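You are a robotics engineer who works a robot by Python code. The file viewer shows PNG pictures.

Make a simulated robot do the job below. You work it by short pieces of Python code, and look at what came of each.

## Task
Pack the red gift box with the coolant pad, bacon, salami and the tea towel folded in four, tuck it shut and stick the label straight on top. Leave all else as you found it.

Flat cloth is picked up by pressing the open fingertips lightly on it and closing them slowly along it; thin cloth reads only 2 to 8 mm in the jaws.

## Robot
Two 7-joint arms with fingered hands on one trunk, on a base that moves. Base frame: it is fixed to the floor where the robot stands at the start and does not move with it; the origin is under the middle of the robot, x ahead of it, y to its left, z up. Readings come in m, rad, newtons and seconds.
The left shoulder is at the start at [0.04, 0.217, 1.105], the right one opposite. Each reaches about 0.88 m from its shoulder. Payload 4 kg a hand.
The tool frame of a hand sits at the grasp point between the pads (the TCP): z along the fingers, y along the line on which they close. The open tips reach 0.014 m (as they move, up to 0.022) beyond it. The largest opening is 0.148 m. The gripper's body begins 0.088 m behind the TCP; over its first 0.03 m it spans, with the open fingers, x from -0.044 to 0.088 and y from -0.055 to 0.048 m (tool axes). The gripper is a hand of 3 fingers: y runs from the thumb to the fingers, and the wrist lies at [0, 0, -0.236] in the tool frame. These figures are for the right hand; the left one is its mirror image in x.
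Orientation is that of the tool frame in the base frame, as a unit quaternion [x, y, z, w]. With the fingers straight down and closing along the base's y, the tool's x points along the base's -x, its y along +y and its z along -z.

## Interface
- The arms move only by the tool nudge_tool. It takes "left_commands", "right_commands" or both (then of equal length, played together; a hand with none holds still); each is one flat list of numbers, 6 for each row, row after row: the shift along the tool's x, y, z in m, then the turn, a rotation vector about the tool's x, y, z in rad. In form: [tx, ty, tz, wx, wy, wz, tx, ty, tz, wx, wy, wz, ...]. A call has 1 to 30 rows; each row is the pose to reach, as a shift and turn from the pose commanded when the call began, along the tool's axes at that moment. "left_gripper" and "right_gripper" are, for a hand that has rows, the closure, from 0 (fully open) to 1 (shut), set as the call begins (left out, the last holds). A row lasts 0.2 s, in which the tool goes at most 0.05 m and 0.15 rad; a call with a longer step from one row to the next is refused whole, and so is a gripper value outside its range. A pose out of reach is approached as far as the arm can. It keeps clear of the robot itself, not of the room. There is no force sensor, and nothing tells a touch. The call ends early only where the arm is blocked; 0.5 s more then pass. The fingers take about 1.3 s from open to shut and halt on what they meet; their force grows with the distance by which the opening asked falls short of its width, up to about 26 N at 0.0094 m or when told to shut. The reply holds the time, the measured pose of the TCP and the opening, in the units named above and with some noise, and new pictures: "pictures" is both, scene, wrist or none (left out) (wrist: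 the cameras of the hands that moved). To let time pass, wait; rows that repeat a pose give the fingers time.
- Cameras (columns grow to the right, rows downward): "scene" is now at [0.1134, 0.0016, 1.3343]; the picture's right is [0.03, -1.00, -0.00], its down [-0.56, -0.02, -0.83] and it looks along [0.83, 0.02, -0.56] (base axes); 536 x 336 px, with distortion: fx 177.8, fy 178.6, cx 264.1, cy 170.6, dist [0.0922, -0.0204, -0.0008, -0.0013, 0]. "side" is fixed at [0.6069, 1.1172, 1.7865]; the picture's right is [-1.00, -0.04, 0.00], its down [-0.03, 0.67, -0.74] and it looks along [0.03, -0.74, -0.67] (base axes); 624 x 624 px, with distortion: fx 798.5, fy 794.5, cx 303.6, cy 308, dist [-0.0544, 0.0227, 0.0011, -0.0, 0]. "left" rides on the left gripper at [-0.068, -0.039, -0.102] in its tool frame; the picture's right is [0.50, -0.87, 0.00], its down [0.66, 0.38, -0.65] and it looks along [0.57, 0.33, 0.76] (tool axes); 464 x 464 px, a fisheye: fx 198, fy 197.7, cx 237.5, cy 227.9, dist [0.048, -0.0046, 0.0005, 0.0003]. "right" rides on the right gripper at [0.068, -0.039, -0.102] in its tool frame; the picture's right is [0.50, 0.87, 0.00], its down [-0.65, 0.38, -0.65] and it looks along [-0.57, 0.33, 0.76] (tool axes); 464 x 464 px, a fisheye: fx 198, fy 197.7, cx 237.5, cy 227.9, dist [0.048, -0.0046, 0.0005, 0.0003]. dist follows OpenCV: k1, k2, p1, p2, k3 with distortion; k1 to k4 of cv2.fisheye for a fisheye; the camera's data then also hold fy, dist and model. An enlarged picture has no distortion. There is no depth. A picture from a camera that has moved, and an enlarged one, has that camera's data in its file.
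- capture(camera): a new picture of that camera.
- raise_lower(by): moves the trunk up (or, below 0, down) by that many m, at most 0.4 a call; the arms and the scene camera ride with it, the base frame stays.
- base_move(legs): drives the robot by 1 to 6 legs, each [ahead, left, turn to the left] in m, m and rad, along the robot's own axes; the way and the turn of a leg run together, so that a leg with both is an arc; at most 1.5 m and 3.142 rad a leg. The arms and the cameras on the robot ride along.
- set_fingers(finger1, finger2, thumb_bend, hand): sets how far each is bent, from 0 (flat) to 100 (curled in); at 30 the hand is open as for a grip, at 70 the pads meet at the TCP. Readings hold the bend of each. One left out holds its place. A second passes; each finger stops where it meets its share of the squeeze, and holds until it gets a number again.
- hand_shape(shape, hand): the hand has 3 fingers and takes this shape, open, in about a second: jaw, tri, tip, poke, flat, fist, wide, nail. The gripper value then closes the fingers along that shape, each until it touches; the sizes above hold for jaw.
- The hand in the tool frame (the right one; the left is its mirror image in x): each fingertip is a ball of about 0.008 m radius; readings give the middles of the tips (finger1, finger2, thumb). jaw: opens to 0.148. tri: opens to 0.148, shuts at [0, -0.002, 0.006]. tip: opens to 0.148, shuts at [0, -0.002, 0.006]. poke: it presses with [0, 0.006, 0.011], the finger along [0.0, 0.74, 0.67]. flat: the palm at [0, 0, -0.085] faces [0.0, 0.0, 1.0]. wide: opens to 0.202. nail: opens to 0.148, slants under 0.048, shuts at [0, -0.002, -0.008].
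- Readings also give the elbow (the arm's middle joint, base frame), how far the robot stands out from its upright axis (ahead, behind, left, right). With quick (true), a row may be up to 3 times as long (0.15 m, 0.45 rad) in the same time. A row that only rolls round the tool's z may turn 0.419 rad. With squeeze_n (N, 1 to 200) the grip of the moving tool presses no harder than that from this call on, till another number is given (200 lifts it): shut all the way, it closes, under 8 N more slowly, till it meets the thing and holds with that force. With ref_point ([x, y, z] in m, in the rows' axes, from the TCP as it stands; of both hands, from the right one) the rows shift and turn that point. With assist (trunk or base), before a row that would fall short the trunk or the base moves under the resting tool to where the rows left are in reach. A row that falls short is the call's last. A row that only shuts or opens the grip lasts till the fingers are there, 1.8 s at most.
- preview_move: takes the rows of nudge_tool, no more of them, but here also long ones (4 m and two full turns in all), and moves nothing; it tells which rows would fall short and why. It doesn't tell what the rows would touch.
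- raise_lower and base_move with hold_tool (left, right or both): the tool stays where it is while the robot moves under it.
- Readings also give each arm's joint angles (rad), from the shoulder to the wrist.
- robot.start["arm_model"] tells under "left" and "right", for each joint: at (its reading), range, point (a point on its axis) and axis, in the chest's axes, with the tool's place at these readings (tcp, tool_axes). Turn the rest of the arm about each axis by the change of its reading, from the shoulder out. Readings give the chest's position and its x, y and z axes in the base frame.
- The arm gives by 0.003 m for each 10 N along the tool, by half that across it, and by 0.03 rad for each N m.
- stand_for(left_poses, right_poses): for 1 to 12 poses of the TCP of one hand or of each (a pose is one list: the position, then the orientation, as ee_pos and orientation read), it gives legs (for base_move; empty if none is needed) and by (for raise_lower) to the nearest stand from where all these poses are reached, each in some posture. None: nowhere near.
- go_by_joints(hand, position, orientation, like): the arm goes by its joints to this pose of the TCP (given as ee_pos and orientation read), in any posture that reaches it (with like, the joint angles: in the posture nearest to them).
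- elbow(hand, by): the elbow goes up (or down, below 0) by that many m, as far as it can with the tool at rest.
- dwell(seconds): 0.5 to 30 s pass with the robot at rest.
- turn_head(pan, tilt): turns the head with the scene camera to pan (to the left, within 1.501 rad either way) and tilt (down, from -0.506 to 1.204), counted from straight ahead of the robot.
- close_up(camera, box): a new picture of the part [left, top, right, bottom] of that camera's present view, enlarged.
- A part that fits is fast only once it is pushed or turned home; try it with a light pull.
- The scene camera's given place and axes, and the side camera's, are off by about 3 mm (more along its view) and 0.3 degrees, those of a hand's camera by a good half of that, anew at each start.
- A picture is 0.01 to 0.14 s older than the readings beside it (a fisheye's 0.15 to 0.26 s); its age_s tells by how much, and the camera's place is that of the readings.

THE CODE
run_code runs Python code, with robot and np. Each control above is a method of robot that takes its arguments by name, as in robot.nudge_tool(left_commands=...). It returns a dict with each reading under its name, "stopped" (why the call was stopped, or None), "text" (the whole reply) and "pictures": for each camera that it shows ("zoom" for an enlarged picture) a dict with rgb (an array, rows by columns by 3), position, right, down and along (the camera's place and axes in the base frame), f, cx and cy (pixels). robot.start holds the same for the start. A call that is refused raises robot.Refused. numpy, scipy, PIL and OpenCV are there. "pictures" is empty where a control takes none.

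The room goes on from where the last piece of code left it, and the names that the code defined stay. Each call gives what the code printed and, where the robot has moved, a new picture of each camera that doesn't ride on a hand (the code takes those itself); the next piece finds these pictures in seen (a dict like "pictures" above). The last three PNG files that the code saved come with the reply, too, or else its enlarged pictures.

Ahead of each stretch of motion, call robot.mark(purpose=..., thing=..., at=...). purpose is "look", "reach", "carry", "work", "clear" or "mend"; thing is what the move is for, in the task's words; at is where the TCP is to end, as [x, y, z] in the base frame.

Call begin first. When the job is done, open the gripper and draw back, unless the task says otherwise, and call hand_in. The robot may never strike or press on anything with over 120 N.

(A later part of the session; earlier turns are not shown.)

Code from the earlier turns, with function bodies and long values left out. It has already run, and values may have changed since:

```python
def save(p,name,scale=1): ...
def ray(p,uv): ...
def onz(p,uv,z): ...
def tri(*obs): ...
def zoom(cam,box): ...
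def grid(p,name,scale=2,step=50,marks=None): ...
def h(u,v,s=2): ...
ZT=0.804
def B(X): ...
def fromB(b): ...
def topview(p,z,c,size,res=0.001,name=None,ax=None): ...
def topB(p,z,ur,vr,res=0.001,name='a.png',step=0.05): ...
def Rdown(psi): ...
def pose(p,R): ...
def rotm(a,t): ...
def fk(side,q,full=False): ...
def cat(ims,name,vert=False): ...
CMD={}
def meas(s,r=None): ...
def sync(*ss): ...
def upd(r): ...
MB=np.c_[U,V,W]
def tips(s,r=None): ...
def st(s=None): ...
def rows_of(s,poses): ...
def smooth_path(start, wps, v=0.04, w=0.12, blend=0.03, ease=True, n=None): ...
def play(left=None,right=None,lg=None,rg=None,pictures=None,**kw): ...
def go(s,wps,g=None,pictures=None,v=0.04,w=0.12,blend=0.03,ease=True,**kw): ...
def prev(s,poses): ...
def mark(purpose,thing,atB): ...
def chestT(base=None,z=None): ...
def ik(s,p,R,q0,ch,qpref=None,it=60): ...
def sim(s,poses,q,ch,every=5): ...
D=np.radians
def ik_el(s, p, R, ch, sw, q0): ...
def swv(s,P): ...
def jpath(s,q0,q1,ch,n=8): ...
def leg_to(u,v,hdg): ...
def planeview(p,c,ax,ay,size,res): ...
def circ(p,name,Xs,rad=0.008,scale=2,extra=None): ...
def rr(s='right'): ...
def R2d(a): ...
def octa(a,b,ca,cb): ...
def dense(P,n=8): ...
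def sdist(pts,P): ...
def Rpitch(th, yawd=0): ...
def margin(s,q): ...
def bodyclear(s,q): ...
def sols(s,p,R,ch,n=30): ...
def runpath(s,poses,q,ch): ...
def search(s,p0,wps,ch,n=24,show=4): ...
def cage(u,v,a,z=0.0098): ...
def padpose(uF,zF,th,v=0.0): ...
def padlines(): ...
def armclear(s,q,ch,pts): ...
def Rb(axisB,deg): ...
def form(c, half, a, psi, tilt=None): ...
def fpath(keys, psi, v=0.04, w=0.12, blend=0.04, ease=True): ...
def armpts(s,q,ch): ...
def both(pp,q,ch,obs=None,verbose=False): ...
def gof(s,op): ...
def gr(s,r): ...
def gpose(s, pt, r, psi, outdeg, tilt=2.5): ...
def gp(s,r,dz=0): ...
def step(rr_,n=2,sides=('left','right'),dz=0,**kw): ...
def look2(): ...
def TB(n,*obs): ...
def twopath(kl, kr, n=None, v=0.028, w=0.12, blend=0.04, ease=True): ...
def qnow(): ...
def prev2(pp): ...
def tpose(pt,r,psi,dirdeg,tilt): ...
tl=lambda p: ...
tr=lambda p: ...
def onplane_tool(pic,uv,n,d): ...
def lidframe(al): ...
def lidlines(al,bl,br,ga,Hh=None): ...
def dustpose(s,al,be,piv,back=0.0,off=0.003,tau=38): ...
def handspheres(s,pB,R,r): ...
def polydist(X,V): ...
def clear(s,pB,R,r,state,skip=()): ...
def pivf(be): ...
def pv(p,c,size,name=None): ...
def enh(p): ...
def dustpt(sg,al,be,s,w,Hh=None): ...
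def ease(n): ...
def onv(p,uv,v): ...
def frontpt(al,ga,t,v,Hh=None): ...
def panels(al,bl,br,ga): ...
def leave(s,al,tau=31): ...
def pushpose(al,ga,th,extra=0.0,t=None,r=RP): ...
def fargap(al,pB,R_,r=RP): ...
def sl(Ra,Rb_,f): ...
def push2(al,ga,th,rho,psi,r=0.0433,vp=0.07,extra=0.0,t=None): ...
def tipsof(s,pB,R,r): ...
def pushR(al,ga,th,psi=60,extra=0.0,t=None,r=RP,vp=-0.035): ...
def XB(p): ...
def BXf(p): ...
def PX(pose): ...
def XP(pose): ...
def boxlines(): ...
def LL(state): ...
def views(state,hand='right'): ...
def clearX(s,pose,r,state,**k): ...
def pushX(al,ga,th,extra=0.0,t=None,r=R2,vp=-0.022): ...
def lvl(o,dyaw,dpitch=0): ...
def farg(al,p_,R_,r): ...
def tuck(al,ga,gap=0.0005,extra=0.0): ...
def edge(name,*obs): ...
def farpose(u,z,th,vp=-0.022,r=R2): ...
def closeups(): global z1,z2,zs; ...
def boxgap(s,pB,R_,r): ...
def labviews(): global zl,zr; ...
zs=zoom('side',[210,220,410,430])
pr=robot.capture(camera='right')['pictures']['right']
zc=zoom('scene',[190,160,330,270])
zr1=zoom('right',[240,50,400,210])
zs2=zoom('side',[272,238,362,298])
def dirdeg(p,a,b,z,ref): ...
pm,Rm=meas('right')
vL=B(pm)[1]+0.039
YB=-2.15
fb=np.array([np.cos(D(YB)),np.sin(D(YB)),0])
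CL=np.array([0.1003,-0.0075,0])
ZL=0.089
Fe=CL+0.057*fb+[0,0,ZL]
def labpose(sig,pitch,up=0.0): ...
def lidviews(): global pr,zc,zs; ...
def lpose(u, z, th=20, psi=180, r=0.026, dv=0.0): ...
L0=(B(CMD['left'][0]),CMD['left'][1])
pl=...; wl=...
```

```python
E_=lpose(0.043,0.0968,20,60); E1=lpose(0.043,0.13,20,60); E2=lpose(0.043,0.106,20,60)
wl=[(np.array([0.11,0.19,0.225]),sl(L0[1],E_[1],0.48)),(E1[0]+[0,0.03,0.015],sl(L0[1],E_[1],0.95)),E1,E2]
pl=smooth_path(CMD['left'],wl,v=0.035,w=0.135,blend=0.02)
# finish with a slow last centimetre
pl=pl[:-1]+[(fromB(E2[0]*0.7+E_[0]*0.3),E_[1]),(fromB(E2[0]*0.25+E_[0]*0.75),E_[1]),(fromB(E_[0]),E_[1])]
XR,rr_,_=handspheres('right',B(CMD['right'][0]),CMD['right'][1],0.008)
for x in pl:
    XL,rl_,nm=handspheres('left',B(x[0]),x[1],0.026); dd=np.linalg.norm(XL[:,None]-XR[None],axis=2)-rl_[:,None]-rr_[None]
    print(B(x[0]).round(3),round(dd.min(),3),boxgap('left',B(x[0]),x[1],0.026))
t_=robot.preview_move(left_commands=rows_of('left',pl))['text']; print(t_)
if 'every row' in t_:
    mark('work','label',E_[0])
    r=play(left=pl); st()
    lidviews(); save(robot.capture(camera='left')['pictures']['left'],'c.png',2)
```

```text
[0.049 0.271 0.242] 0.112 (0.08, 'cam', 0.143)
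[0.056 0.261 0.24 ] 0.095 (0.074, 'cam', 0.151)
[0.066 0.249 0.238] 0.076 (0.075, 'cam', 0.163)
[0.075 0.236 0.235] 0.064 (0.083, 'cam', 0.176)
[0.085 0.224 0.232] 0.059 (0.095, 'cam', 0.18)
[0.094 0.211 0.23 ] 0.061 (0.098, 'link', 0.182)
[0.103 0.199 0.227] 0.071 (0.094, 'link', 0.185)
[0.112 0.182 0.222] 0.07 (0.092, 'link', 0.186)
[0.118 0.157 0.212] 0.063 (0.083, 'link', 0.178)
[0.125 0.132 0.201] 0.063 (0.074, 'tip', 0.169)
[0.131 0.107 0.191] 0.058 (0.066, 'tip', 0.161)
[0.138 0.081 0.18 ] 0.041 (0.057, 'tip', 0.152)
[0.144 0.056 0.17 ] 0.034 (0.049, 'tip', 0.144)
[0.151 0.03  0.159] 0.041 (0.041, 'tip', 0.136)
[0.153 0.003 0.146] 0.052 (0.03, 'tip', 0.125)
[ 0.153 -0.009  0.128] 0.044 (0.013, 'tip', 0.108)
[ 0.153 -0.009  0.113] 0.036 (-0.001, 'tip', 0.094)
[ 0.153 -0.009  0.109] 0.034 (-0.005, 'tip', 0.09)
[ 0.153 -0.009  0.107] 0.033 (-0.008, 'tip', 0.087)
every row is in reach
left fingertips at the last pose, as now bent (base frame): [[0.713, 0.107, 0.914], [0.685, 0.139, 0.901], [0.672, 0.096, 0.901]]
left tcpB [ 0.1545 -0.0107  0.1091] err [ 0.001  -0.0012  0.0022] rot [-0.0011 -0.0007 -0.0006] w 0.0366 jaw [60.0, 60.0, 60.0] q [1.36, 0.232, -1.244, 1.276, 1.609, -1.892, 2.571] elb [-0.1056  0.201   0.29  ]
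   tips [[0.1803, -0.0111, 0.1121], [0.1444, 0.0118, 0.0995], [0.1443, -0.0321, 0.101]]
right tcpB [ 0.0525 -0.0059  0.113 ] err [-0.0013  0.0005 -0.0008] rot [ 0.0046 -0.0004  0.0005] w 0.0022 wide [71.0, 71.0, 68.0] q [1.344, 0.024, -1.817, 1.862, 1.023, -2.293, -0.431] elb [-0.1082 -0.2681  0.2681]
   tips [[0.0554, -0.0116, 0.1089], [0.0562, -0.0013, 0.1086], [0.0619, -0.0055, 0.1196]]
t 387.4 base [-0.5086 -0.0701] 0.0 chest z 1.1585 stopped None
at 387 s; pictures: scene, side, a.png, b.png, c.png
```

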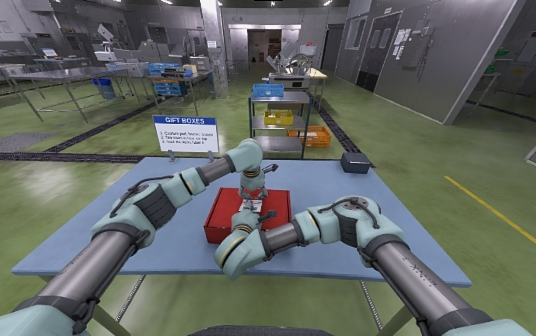

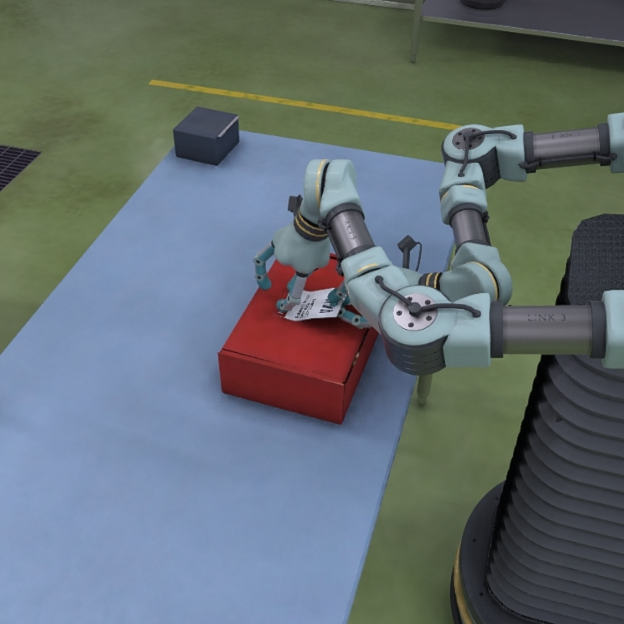

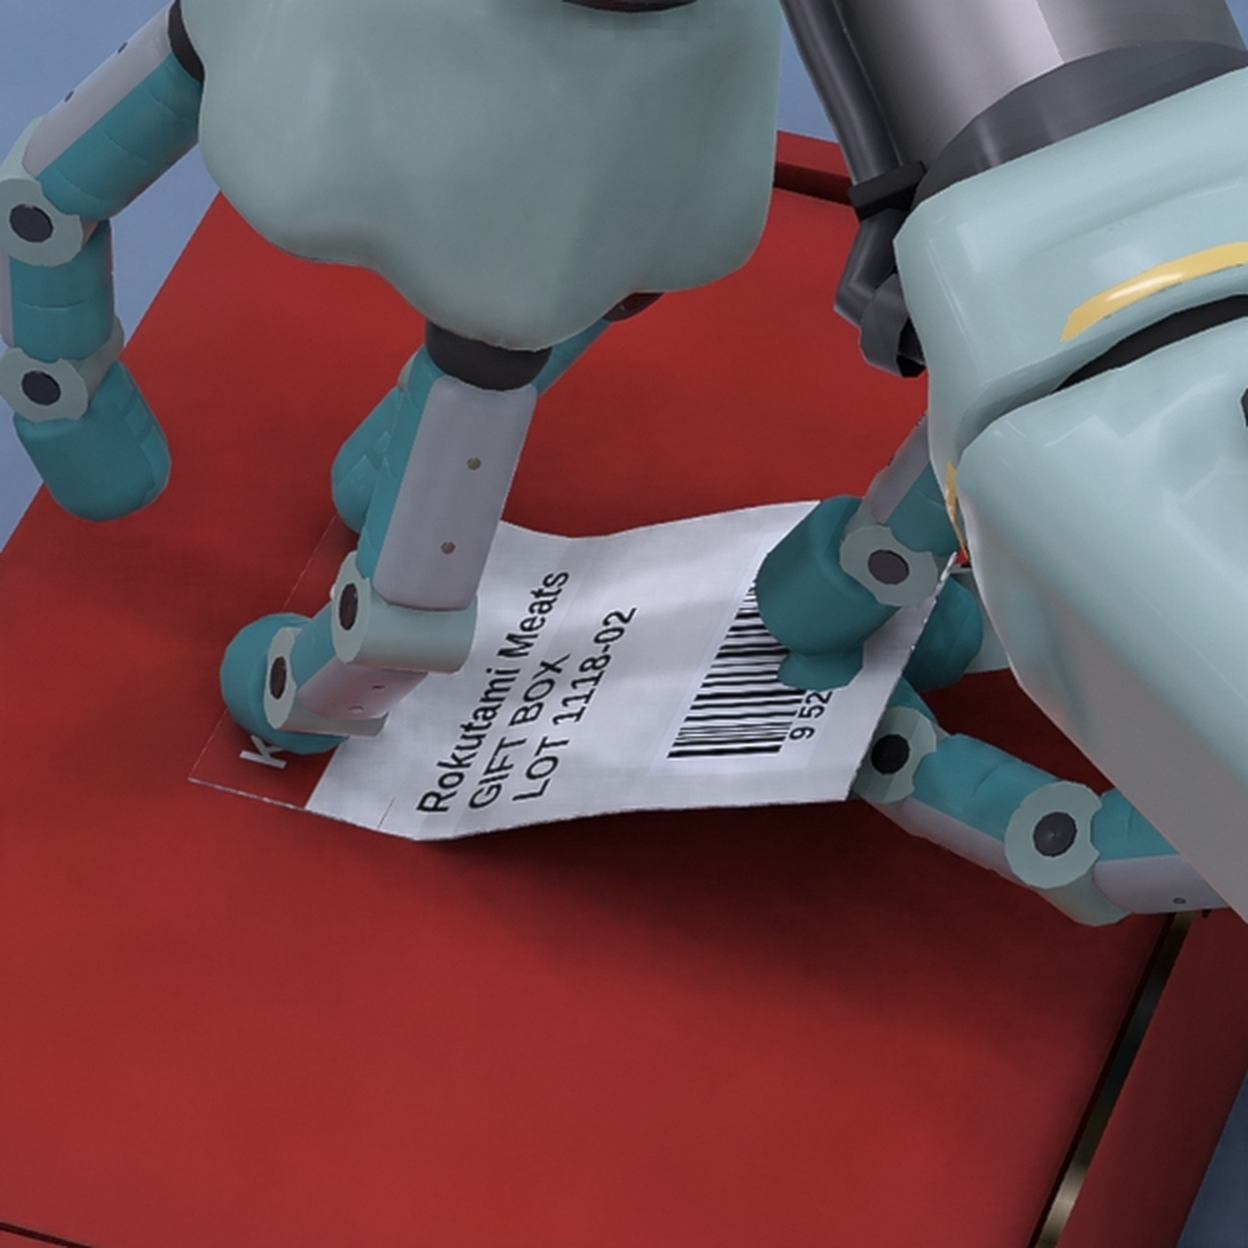

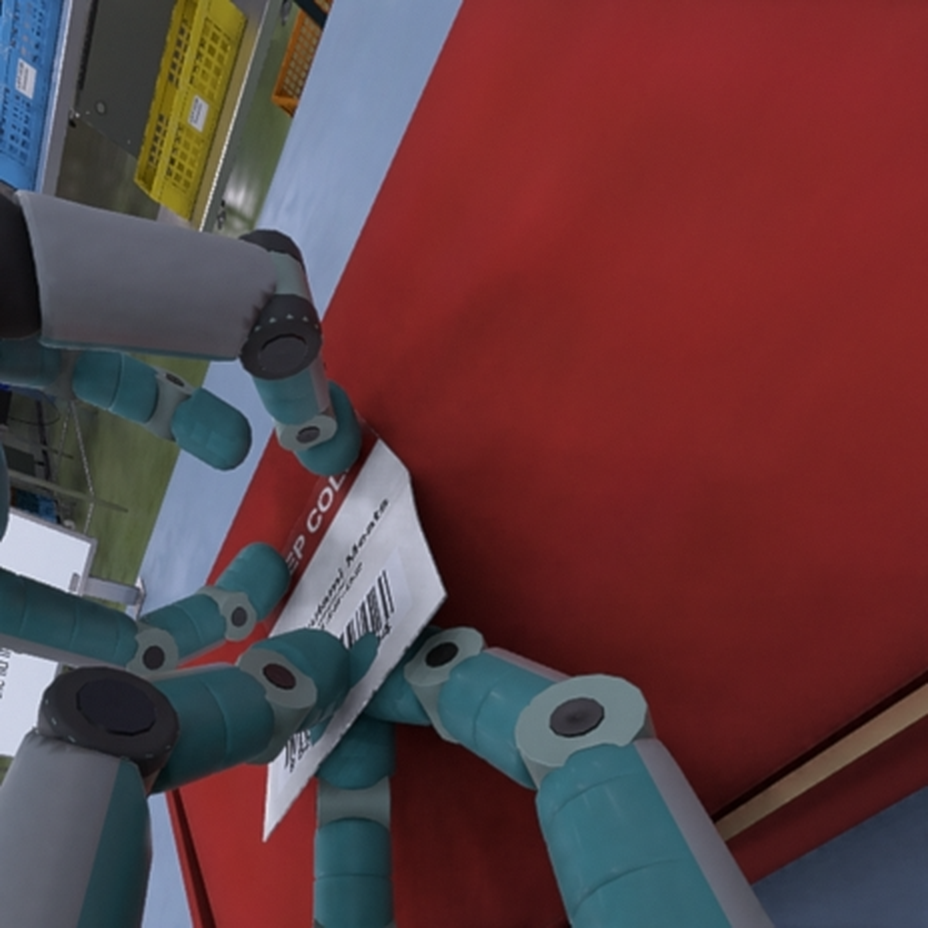

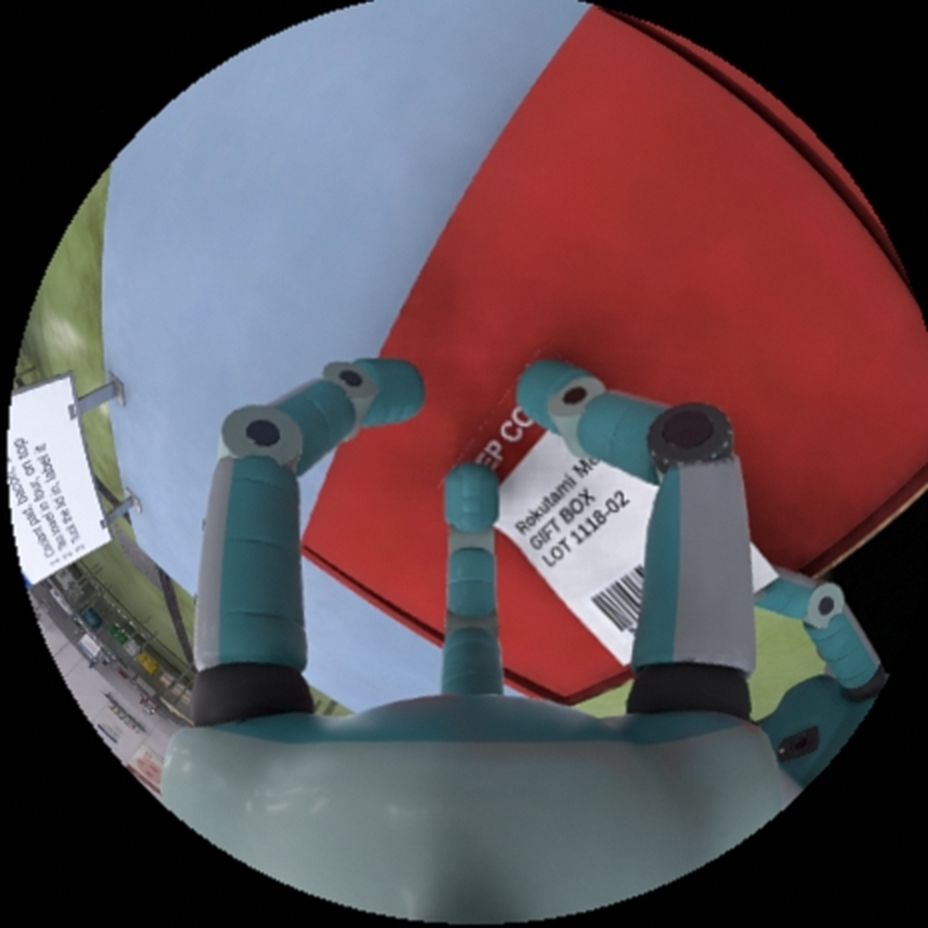

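```python
c=B(CMD['right'][0]); Rc=CMD['right'][1]
wl=[(c+[0,0,0.005]-0.012*fb,Rc),(c+[0,0,0.009]-0.032*fb,Rc),(c+[-0.034,-0.05,0.03],Rc),(np.array([0.03,-0.17,0.18]),Rb([0,0,1],5)@Rc),(np.array([0.06,-0.32,0.21]),Rb([0,0,1],5)@Rc)]
pl=smooth_path(CMD['right'],wl,v=0.03,blend=0.012)
pl=[(fromB(c+[0,0,0.001]),Rc),(fromB(c+[-0.002,0,0.0025]),Rc)]+pl
for x in pl[:7]: print(B(x[0]).round(3),boxgap('right',B(x[0]),x[1],0.019))
both({'right':pl,'left':[CMD['left']]*len(pl)},qnow(),chestT())
t_=robot.preview_move(right_commands=rows_of('right',pl))['text']; print(t_)
if 'every row' in t_:
    mark('clear','label',wl[-1][0])
    r=play(right=pl,rg=gr('right',0.019)); st()
    lidviews(); save(robot.capture(camera='left')['pictures']['left'],'b.png',2)
```

```text
[ 0.054 -0.006  0.115] (-0.002, 'link', 0.093)
[ 0.052 -0.006  0.116] (-0.001, 'link', 0.094)
[ 0.045 -0.006  0.117] (0.0, 'link', 0.095)
[ 0.026 -0.006  0.122] (0.005, 'link', 0.1)
[ 0.021 -0.028  0.132] (0.015, 'link', 0.11)
[ 0.02  -0.053  0.143] (0.025, 'link', 0.12)
[ 0.022 -0.08   0.151] (0.034, 'link', 0.129)
   right margin 0.11 jump 0.14 err 0.000 body 0.020 obs -1.000 [ 1.35  0.03 -1.82  1.85  1.02 -2.27 -0.44] [ 1.67  1.04 -1.89  2.35  0.65 -1.43 -1.09]
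   left margin 0.45 jump 0.02 err 0.000 body 0.144 obs -1.000 [ 1.35  0.23 -1.24  1.26  1.6  -1.88  2.55] [ 1.35  0.23 -1.24  1.26  1.6  -1.88  2.55]
   arm-arm 0.091
every row is in reach
right fingertips at the last pose, as now bent (base frame): [[0.52, -0.166, 1.011], [0.522, -0.156, 1.011], [0.525, -0.161, 1.021]]
left tcpB [ 0.1541 -0.012   0.1093] err [ 0.0006 -0.0025  0.0024] rot [ 0.0015  0.0007 -0.0017] w 0.0359 jaw [60.0, 60.0, 60.0] q [1.363, 0.234, -1.241, 1.272, 1.618, -1.895, 2.567] elb [-0.109   0.2027  0.2843]
   tips [[0.1799, -0.0123, 0.1122], [0.1443, 0.0104, 0.0997], [0.1434, -0.0347, 0.0991]]
right tcpB [ 0.0596 -0.3194  0.2104] err [-0.0004  0.0006  0.0004] rot [0.0012 0.0025 0.0058] w 0.0217 wide [64.0, 64.0, 64.0] q [1.667, 1.035, -1.862, 2.365, 0.684, -1.468, -1.086] elb [-0.254  -0.5859  0.3633]
   tips [[0.0619, -0.3357, 0.198], [0.0601, -0.3037, 0.1995], [0.0729, -0.3189, 0.2252]]
t 392.8 base [-0.5086 -0.0701] 0.0 chest z 1.1536 stopped None
at 393 s; pictures: scene, side, a.png, c.png, b.png
```

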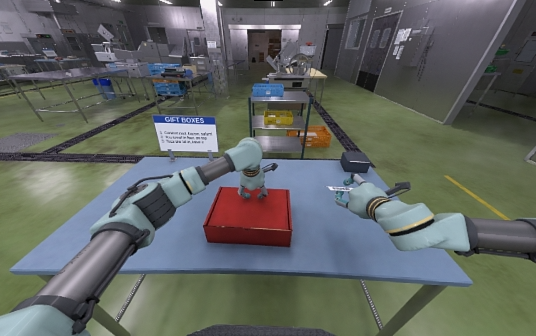

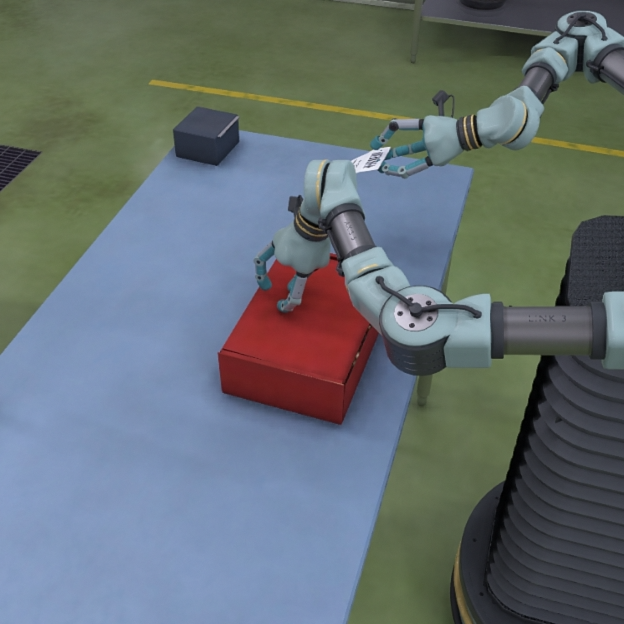

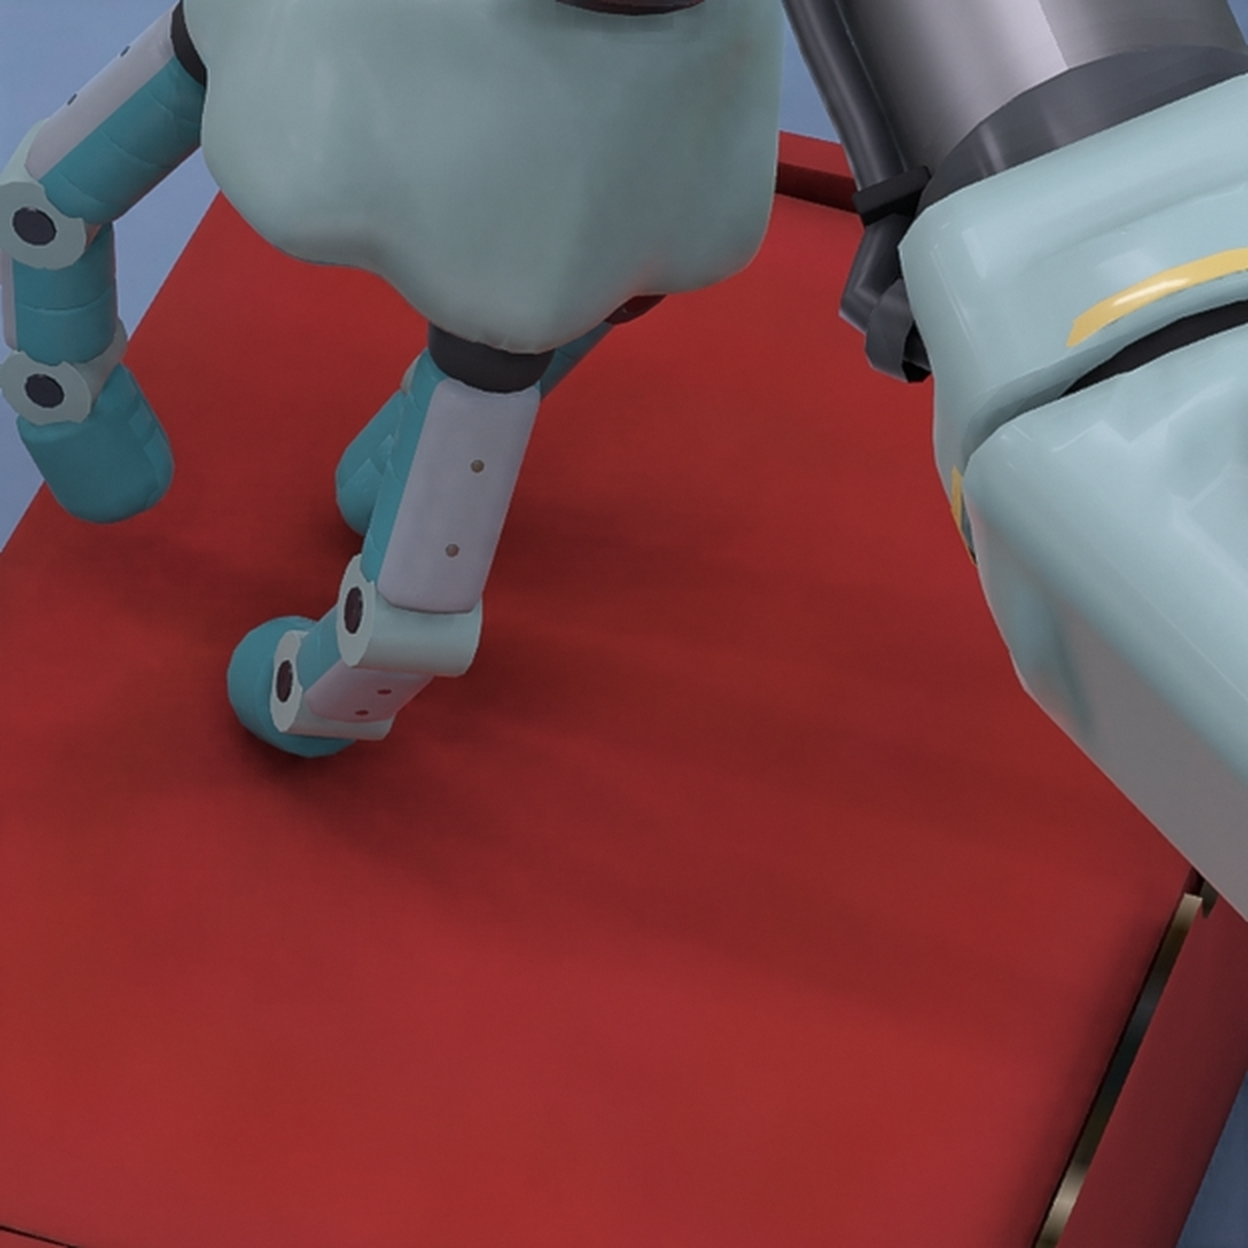

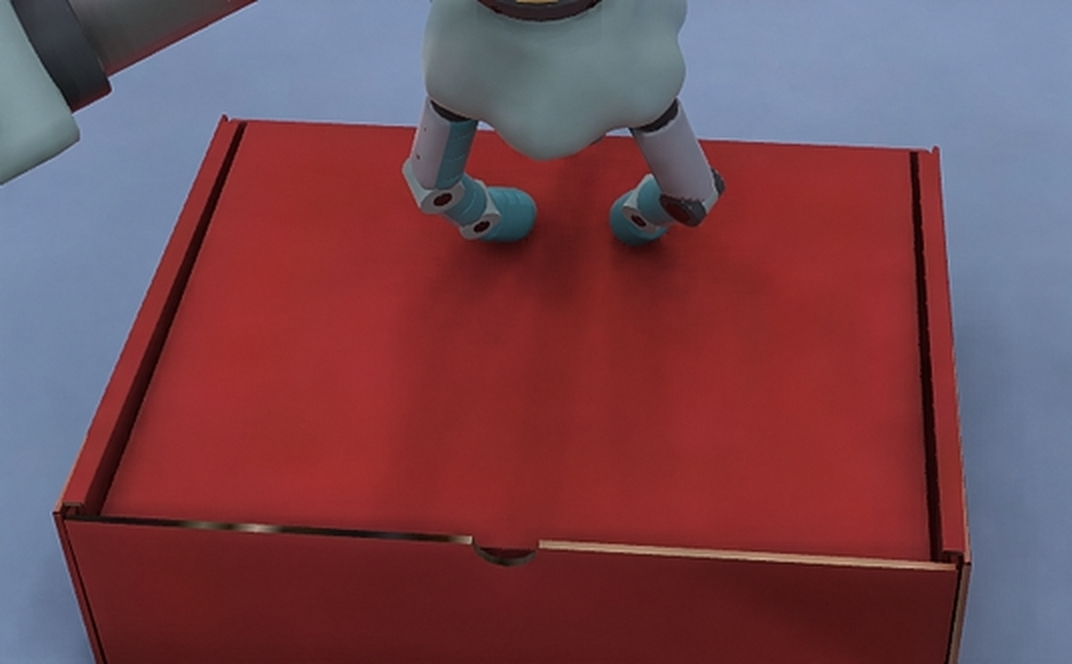

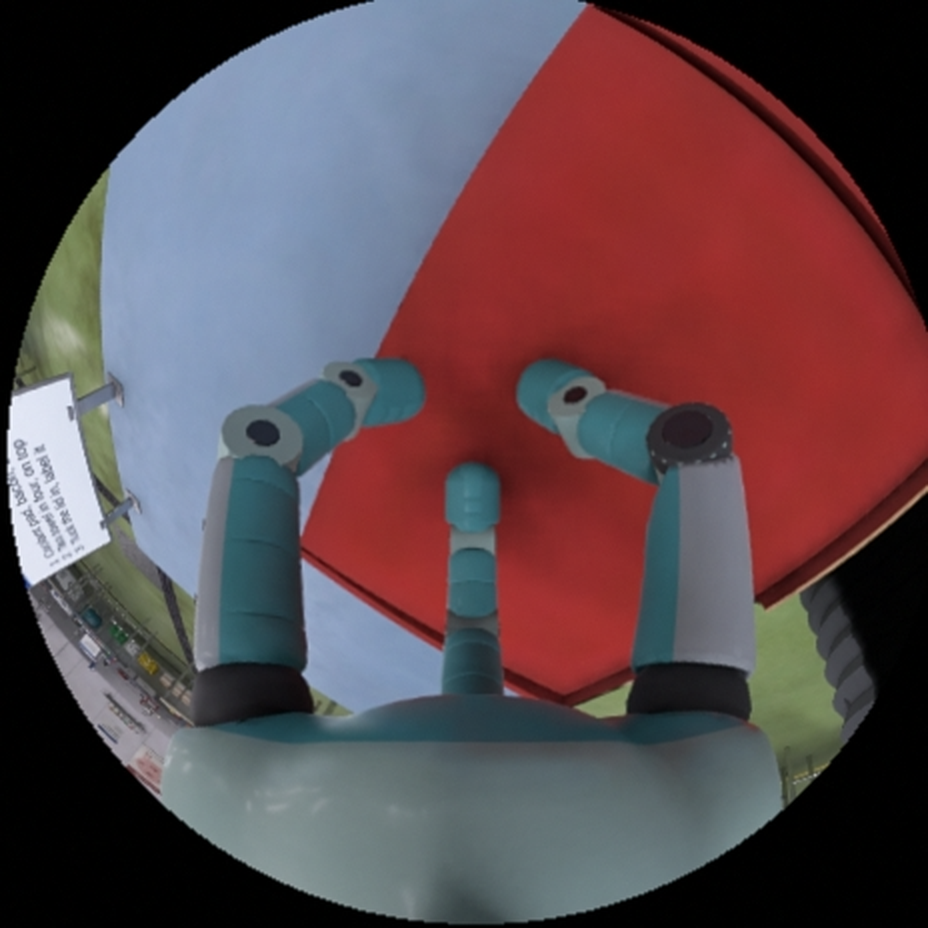

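```python
zr=zoom('right',[150,80,350,280]); save(zr,'b.png',2)
zl=zoom('side',[335,110,425,200]); save(zl,'a.png',2)
zc=zoom('scene',[315,165,375,215]); save(zc,'c.png',2)
```

```text
at 393 s; pictures: b.png, a.png, c.png
```

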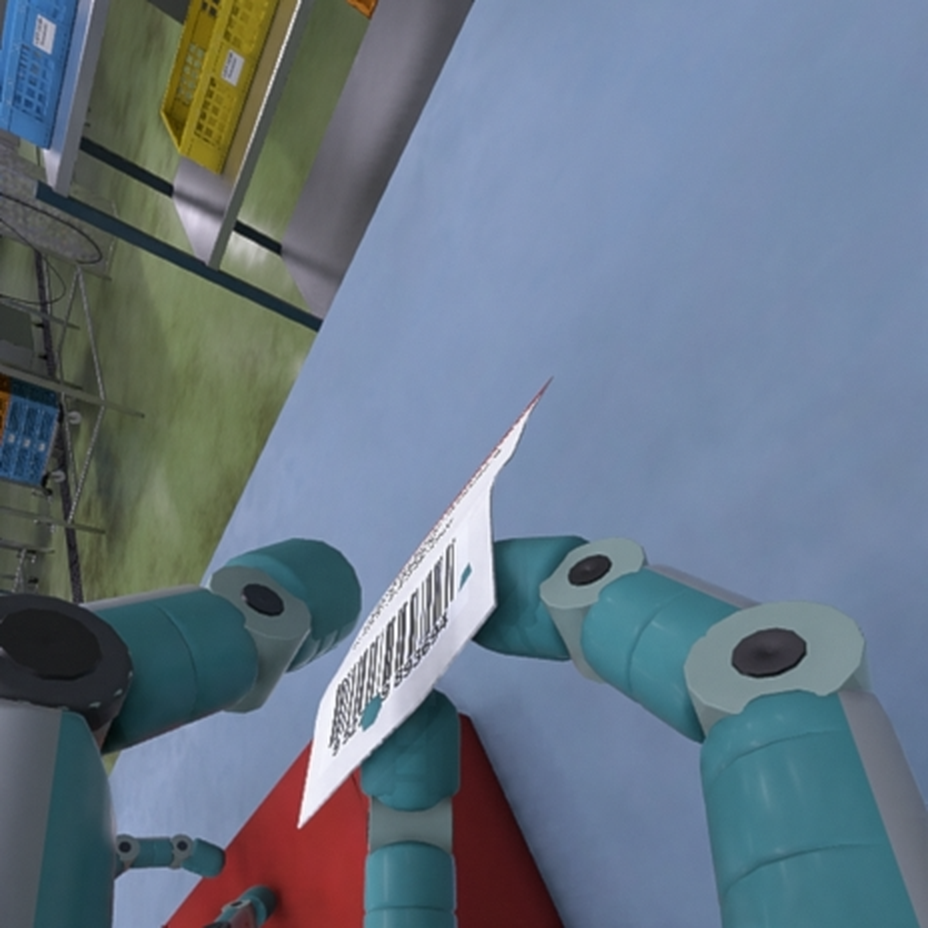

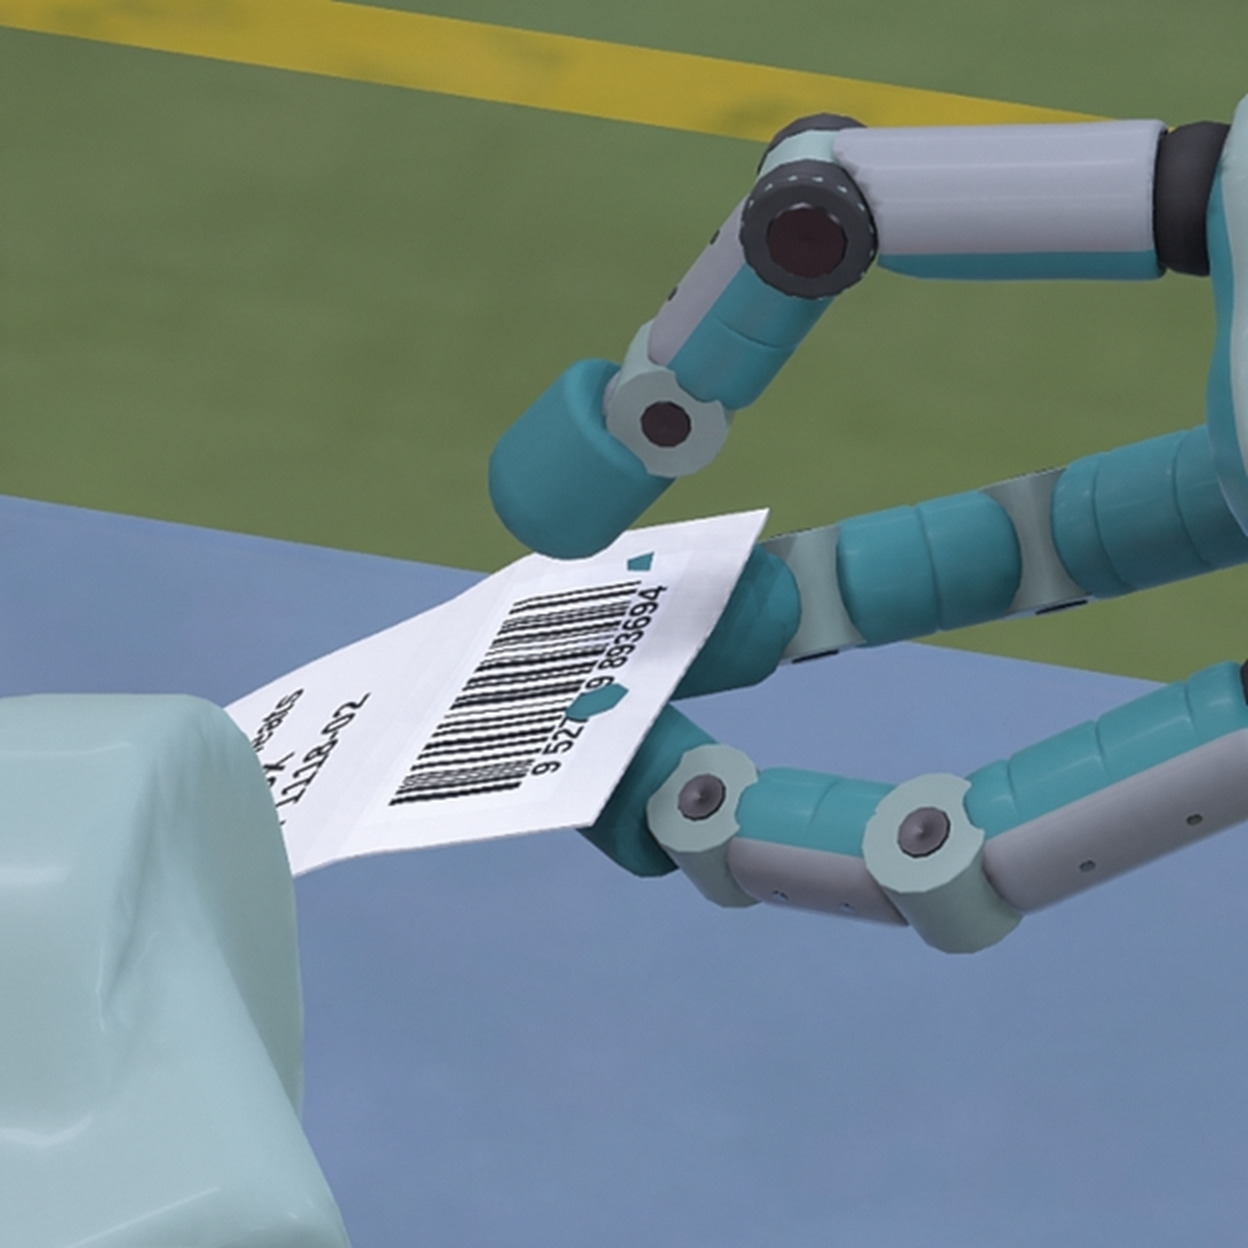

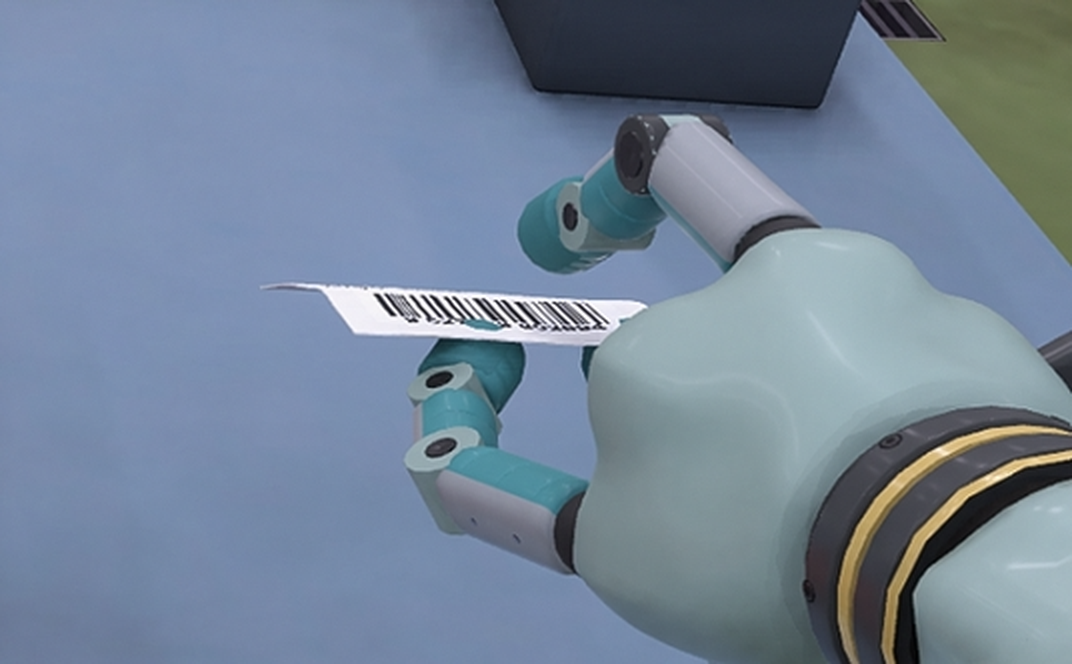

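```python
pm,Rm=meas('right'); LT={}
def tool(n,X): LT[n]=Rm.T@(fromB(X)-pm); print('     tool',LT[n].round(4))
tool('NL',TB('NL',(zr,h(300,828)),(zl,h(591,825+22))))
tool('NR',TB('NR',(zr,h(496,606)),(zl,h(769,508+22))))
TB('NL side+scene',(zc,h(355,334)),(zl,h(591,825)))
circ(zl,'a.png',[fromB(t_) for t_ in tips('right')],rad=0.0095,scale=2)
e=LT['NL']-LT['NR']; print(e,np.linalg.norm(e),'in-grip yaw',np.degrees(np.arctan2(-e[2],-e[0])),'roll',np.degrees(np.arctan2(-e[1],-e[0])))
print((MB.T@Rm).round(3))
# left fingertips against the lid, seen by two cameras
zs=zoom('side',[255,255,335,335]); circ(zs,'b.png',[fromB(t_) for t_ in tips('left')],rad=0.0095,scale=1.6)
zc2=zoom('scene',[228,178,278,210]); circ(zc2,'c.png',[fromB(t_) for t_ in tips('left')],rad=0.0095,scale=2)
```

```text
NL [ 0.0567 -0.2709  0.2076] [0.0005, 0.0005]
     tool [-0.0486  0.003   0.0006]
NR [ 0.0503 -0.3467  0.2129] [0.0007, 0.0007]
     tool [ 0.0269  0.0019 -0.0107]
NL side+scene [ 0.056  -0.2677  0.2114] [0.0018, 0.0018]
[-0.0754  0.0011  0.0114] 0.07628647791387339 in-grip yaw -8.572827655083461 roll -0.8074849180166013
[[ 0.047 -0.405  0.913]
 [-0.999 -0.015  0.045]
 [-0.004 -0.914 -0.406]]
at 393 s; pictures: a.png, b.png, c.png
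```

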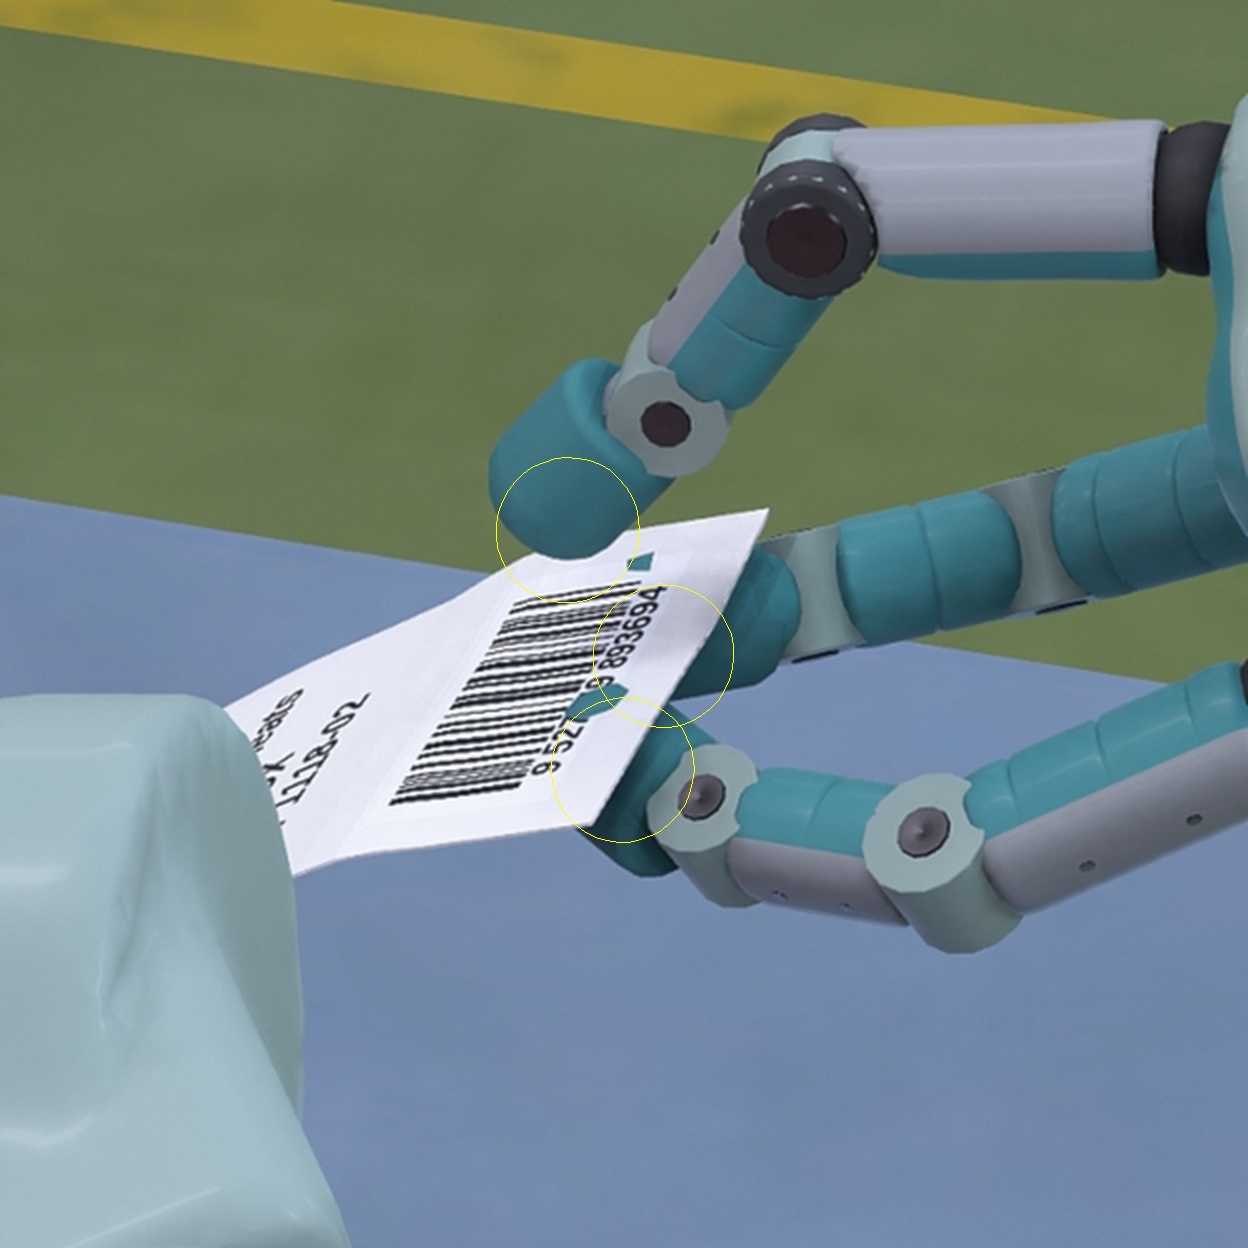

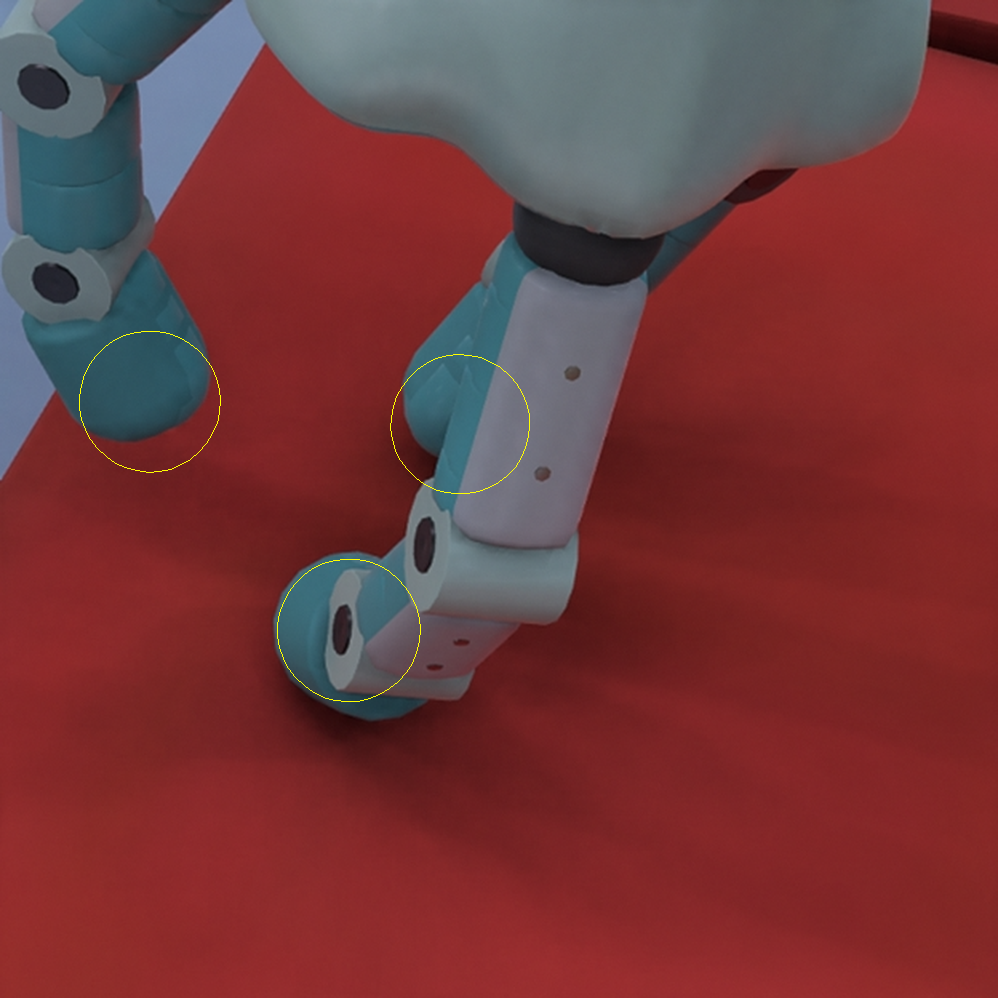

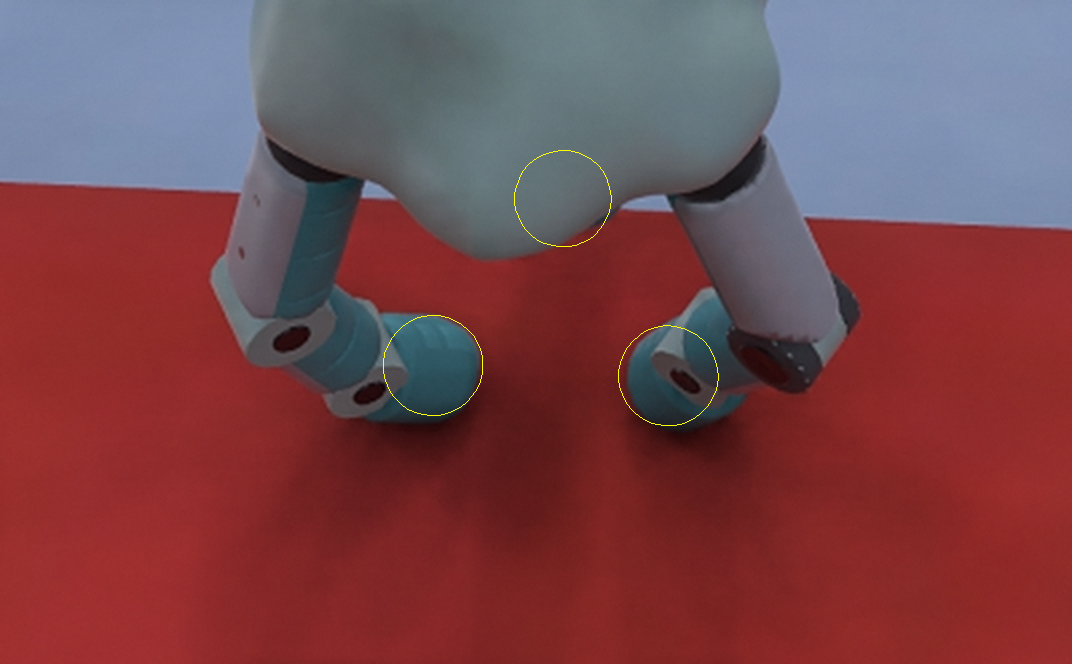

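```python
eL=(LT['NL']-LT['NR']); eL/=np.linalg.norm(eL); NEt=(LT['NL']+LT['NR'])/2
NLw=pm+Rm@LT['NL']; ew=Rm@eL
def onplane(p,uv,P0,n):
    o,d=ray(p,uv); return o+d*((P0-o)@n)/(d@n)
kL=onplane(zl,h(345,855+22),NLw,ew); print('kinkL',B(kL),np.linalg.norm(kL-NLw),'slope',np.degrees(np.arcsin((NLw-kL)[2]/np.linalg.norm(kL-NLw))))
NRw=pm+Rm@LT['NR']
for n,uv in (('kinkR',(492,490)),('kink2R',(515,452)),('FR',(553,377))):
    x=onplane(zr,h(*uv),NRw,ew); print(n,B(x).round(4),np.linalg.norm(x-NRw).round(4))
fT=Rm.T@(kL-NLw); fT-=eL*(fT@eL); fT/=np.linalg.norm(fT); FT=np.c_[fT,eL,np.cross(fT,eL)]   # tab frame in tool axes
def tabpose(ne,slope,yawd=YB):
    f=np.array([np.cos(D(yawd)),np.sin(D(yawd)),0]); l=np.array([-f[1],f[0],0]); f2=np.cos(D(slope))*f-[0,0,np.sin(D(slope))]
    Rl=np.c_[f2,l,np.cross(f2,l)]@FT.T
    return np.array(ne)-Rl@NEt,MB@Rl
for slope in (20,24,28):
    for hn in (0.028,0.032):
        ne=Fe-0.1075*fb+[0,0,hn]; P_=tabpose(ne,slope); print(slope,hn,P_[0].round(4),(MB.T@P_[1])[:,2].round(3),boxgap('right',*P_,0.019))
```

```text
kinkL [ 0.0906 -0.2747  0.1947] 0.03650643928689238 slope 20.704356563319276
kinkR [ 0.0798 -0.3502  0.1992] 0.0327
kink2R [ 0.0957 -0.3525  0.1854] 0.0534
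FR [ 0.1401 -0.3588  0.1492] 0.1108
20 0.028 [ 0.0564 -0.0159  0.1166] [ 0.916  0.115 -0.384] (-0.002, 'link', 0.093)
20 0.032 [ 0.0564 -0.0159  0.1206] [ 0.916  0.115 -0.384] (0.002, 'link', 0.097)
24 0.028 [ 0.0564 -0.0159  0.1161] [ 0.887  0.116 -0.447] (-0.002, 'link', 0.093)
24 0.032 [ 0.0564 -0.0159  0.1201] [ 0.887  0.116 -0.447] (0.002, 'link', 0.097)
28 0.028 [ 0.0563 -0.0159  0.1156] [ 0.854  0.117 -0.507] (-0.002, 'link', 0.093)
28 0.032 [ 0.0563 -0.0159  0.1196] [ 0.854  0.117 -0.507] (0.002, 'link', 0.097)
at 393 s; pictures: none, as the robot has not moved
```

```python
HV=tabpose(Fe-0.091*fb+[0,0,0.064+0.016],21)
c=B(CMD['right'][0]); Lup=lpose(0.055,0.168,20,60)
plr=smooth_path(CMD['right'],[(np.array([0.062,-0.15,0.195]),sl(CMD['right'][1],HV[1],0.7)),HV],v=0.032,blend=0.04)
pll=smooth_path(CMD['left'],[Lup],n=6); pll=pll+[pll[-1]]*(len(plr)-6)
pp={'left':pll,'right':plr}; both(pp,qnow(),chestT()); prev2(pp)
dm=9
for a,b in zip(pll,plr):
    XL,rl_,_=handspheres('left',B(a[0]),a[1],0.026); XR,rr_,_=handspheres('right',B(b[0]),b[1],0.019)
    dm=min(dm,(np.linalg.norm(XL[:,None]-XR[None],axis=2)-rl_[:,None]-rr_[None]).min())
print('hands',dm,HV[0])
if dm>0.015:
    mark('mend','label',HV[0])
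    r=play(**pp); st()
    lidviews()
```

```text
left margin 0.45 jump 0.03 err 0.000 body 0.147 obs -1.000 [ 1.37  0.23 -1.24  1.25  1.62 -1.89  2.55] [ 1.48  0.2  -1.21  1.17  1.74 -1.98  2.55]
   right margin 0.16 jump 0.10 err 0.000 body 0.081 obs -1.000 [ 1.66  1.   -1.86  2.35  0.69 -1.48 -1.07] [ 1.48  0.16 -1.76  1.97  0.92 -1.99 -0.64]
   arm-arm 0.091
['every row is in reach', 'left fingertips at the last pose, as now bent (base frame): [[0.725, 0.103, 0.985], [0.696, 0.136, 0.972], [0.683, 0.092, 0.972]]', 'right fingertips at the last pose, as now bent (base frame): [[0.607, 0.116, 0.961], [0.612, 0.147, 0.963], [0.621, 0.127, 0.988]]']
hands 0.023225754288679328 [ 0.0729 -0.0165  0.1684]
left tcpB [ 0.1663 -0.0127  0.1794] err [ 0.0008 -0.0027  0.0013] rot [-0.0008 -0.0007  0.0012] w 0.0361 jaw [60.0, 60.0, 60.0] q [1.491, 0.206, -1.222, 1.197, 1.749, -1.991, 2.571] elb [-0.1011  0.192   0.3369]
   tips [[0.1921, -0.0131, 0.1823], [0.1566, 0.0097, 0.1698], [0.1555, -0.0354, 0.1691]]
right tcpB [ 0.0735 -0.0149  0.1706] err [0.0006 0.0016 0.0022] rot [0.0015 0.0007 0.0001] w 0.0225 wide [64.0, 64.0, 64.0] q [1.468, 0.157, -1.745, 1.981, 0.932, -2.032, -0.632] elb [-0.0993 -0.3164  0.3106]
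   tips [[0.0766, -0.0302, 0.1572], [0.0732, 0.002, 0.1602], [0.0868, -0.0148, 0.1854]]
t 396.6 base [-0.5086 -0.0701] 0.0 chest z 1.1549 stopped None
at 397 s; pictures: scene, side, a.png, b.png, c.png
```

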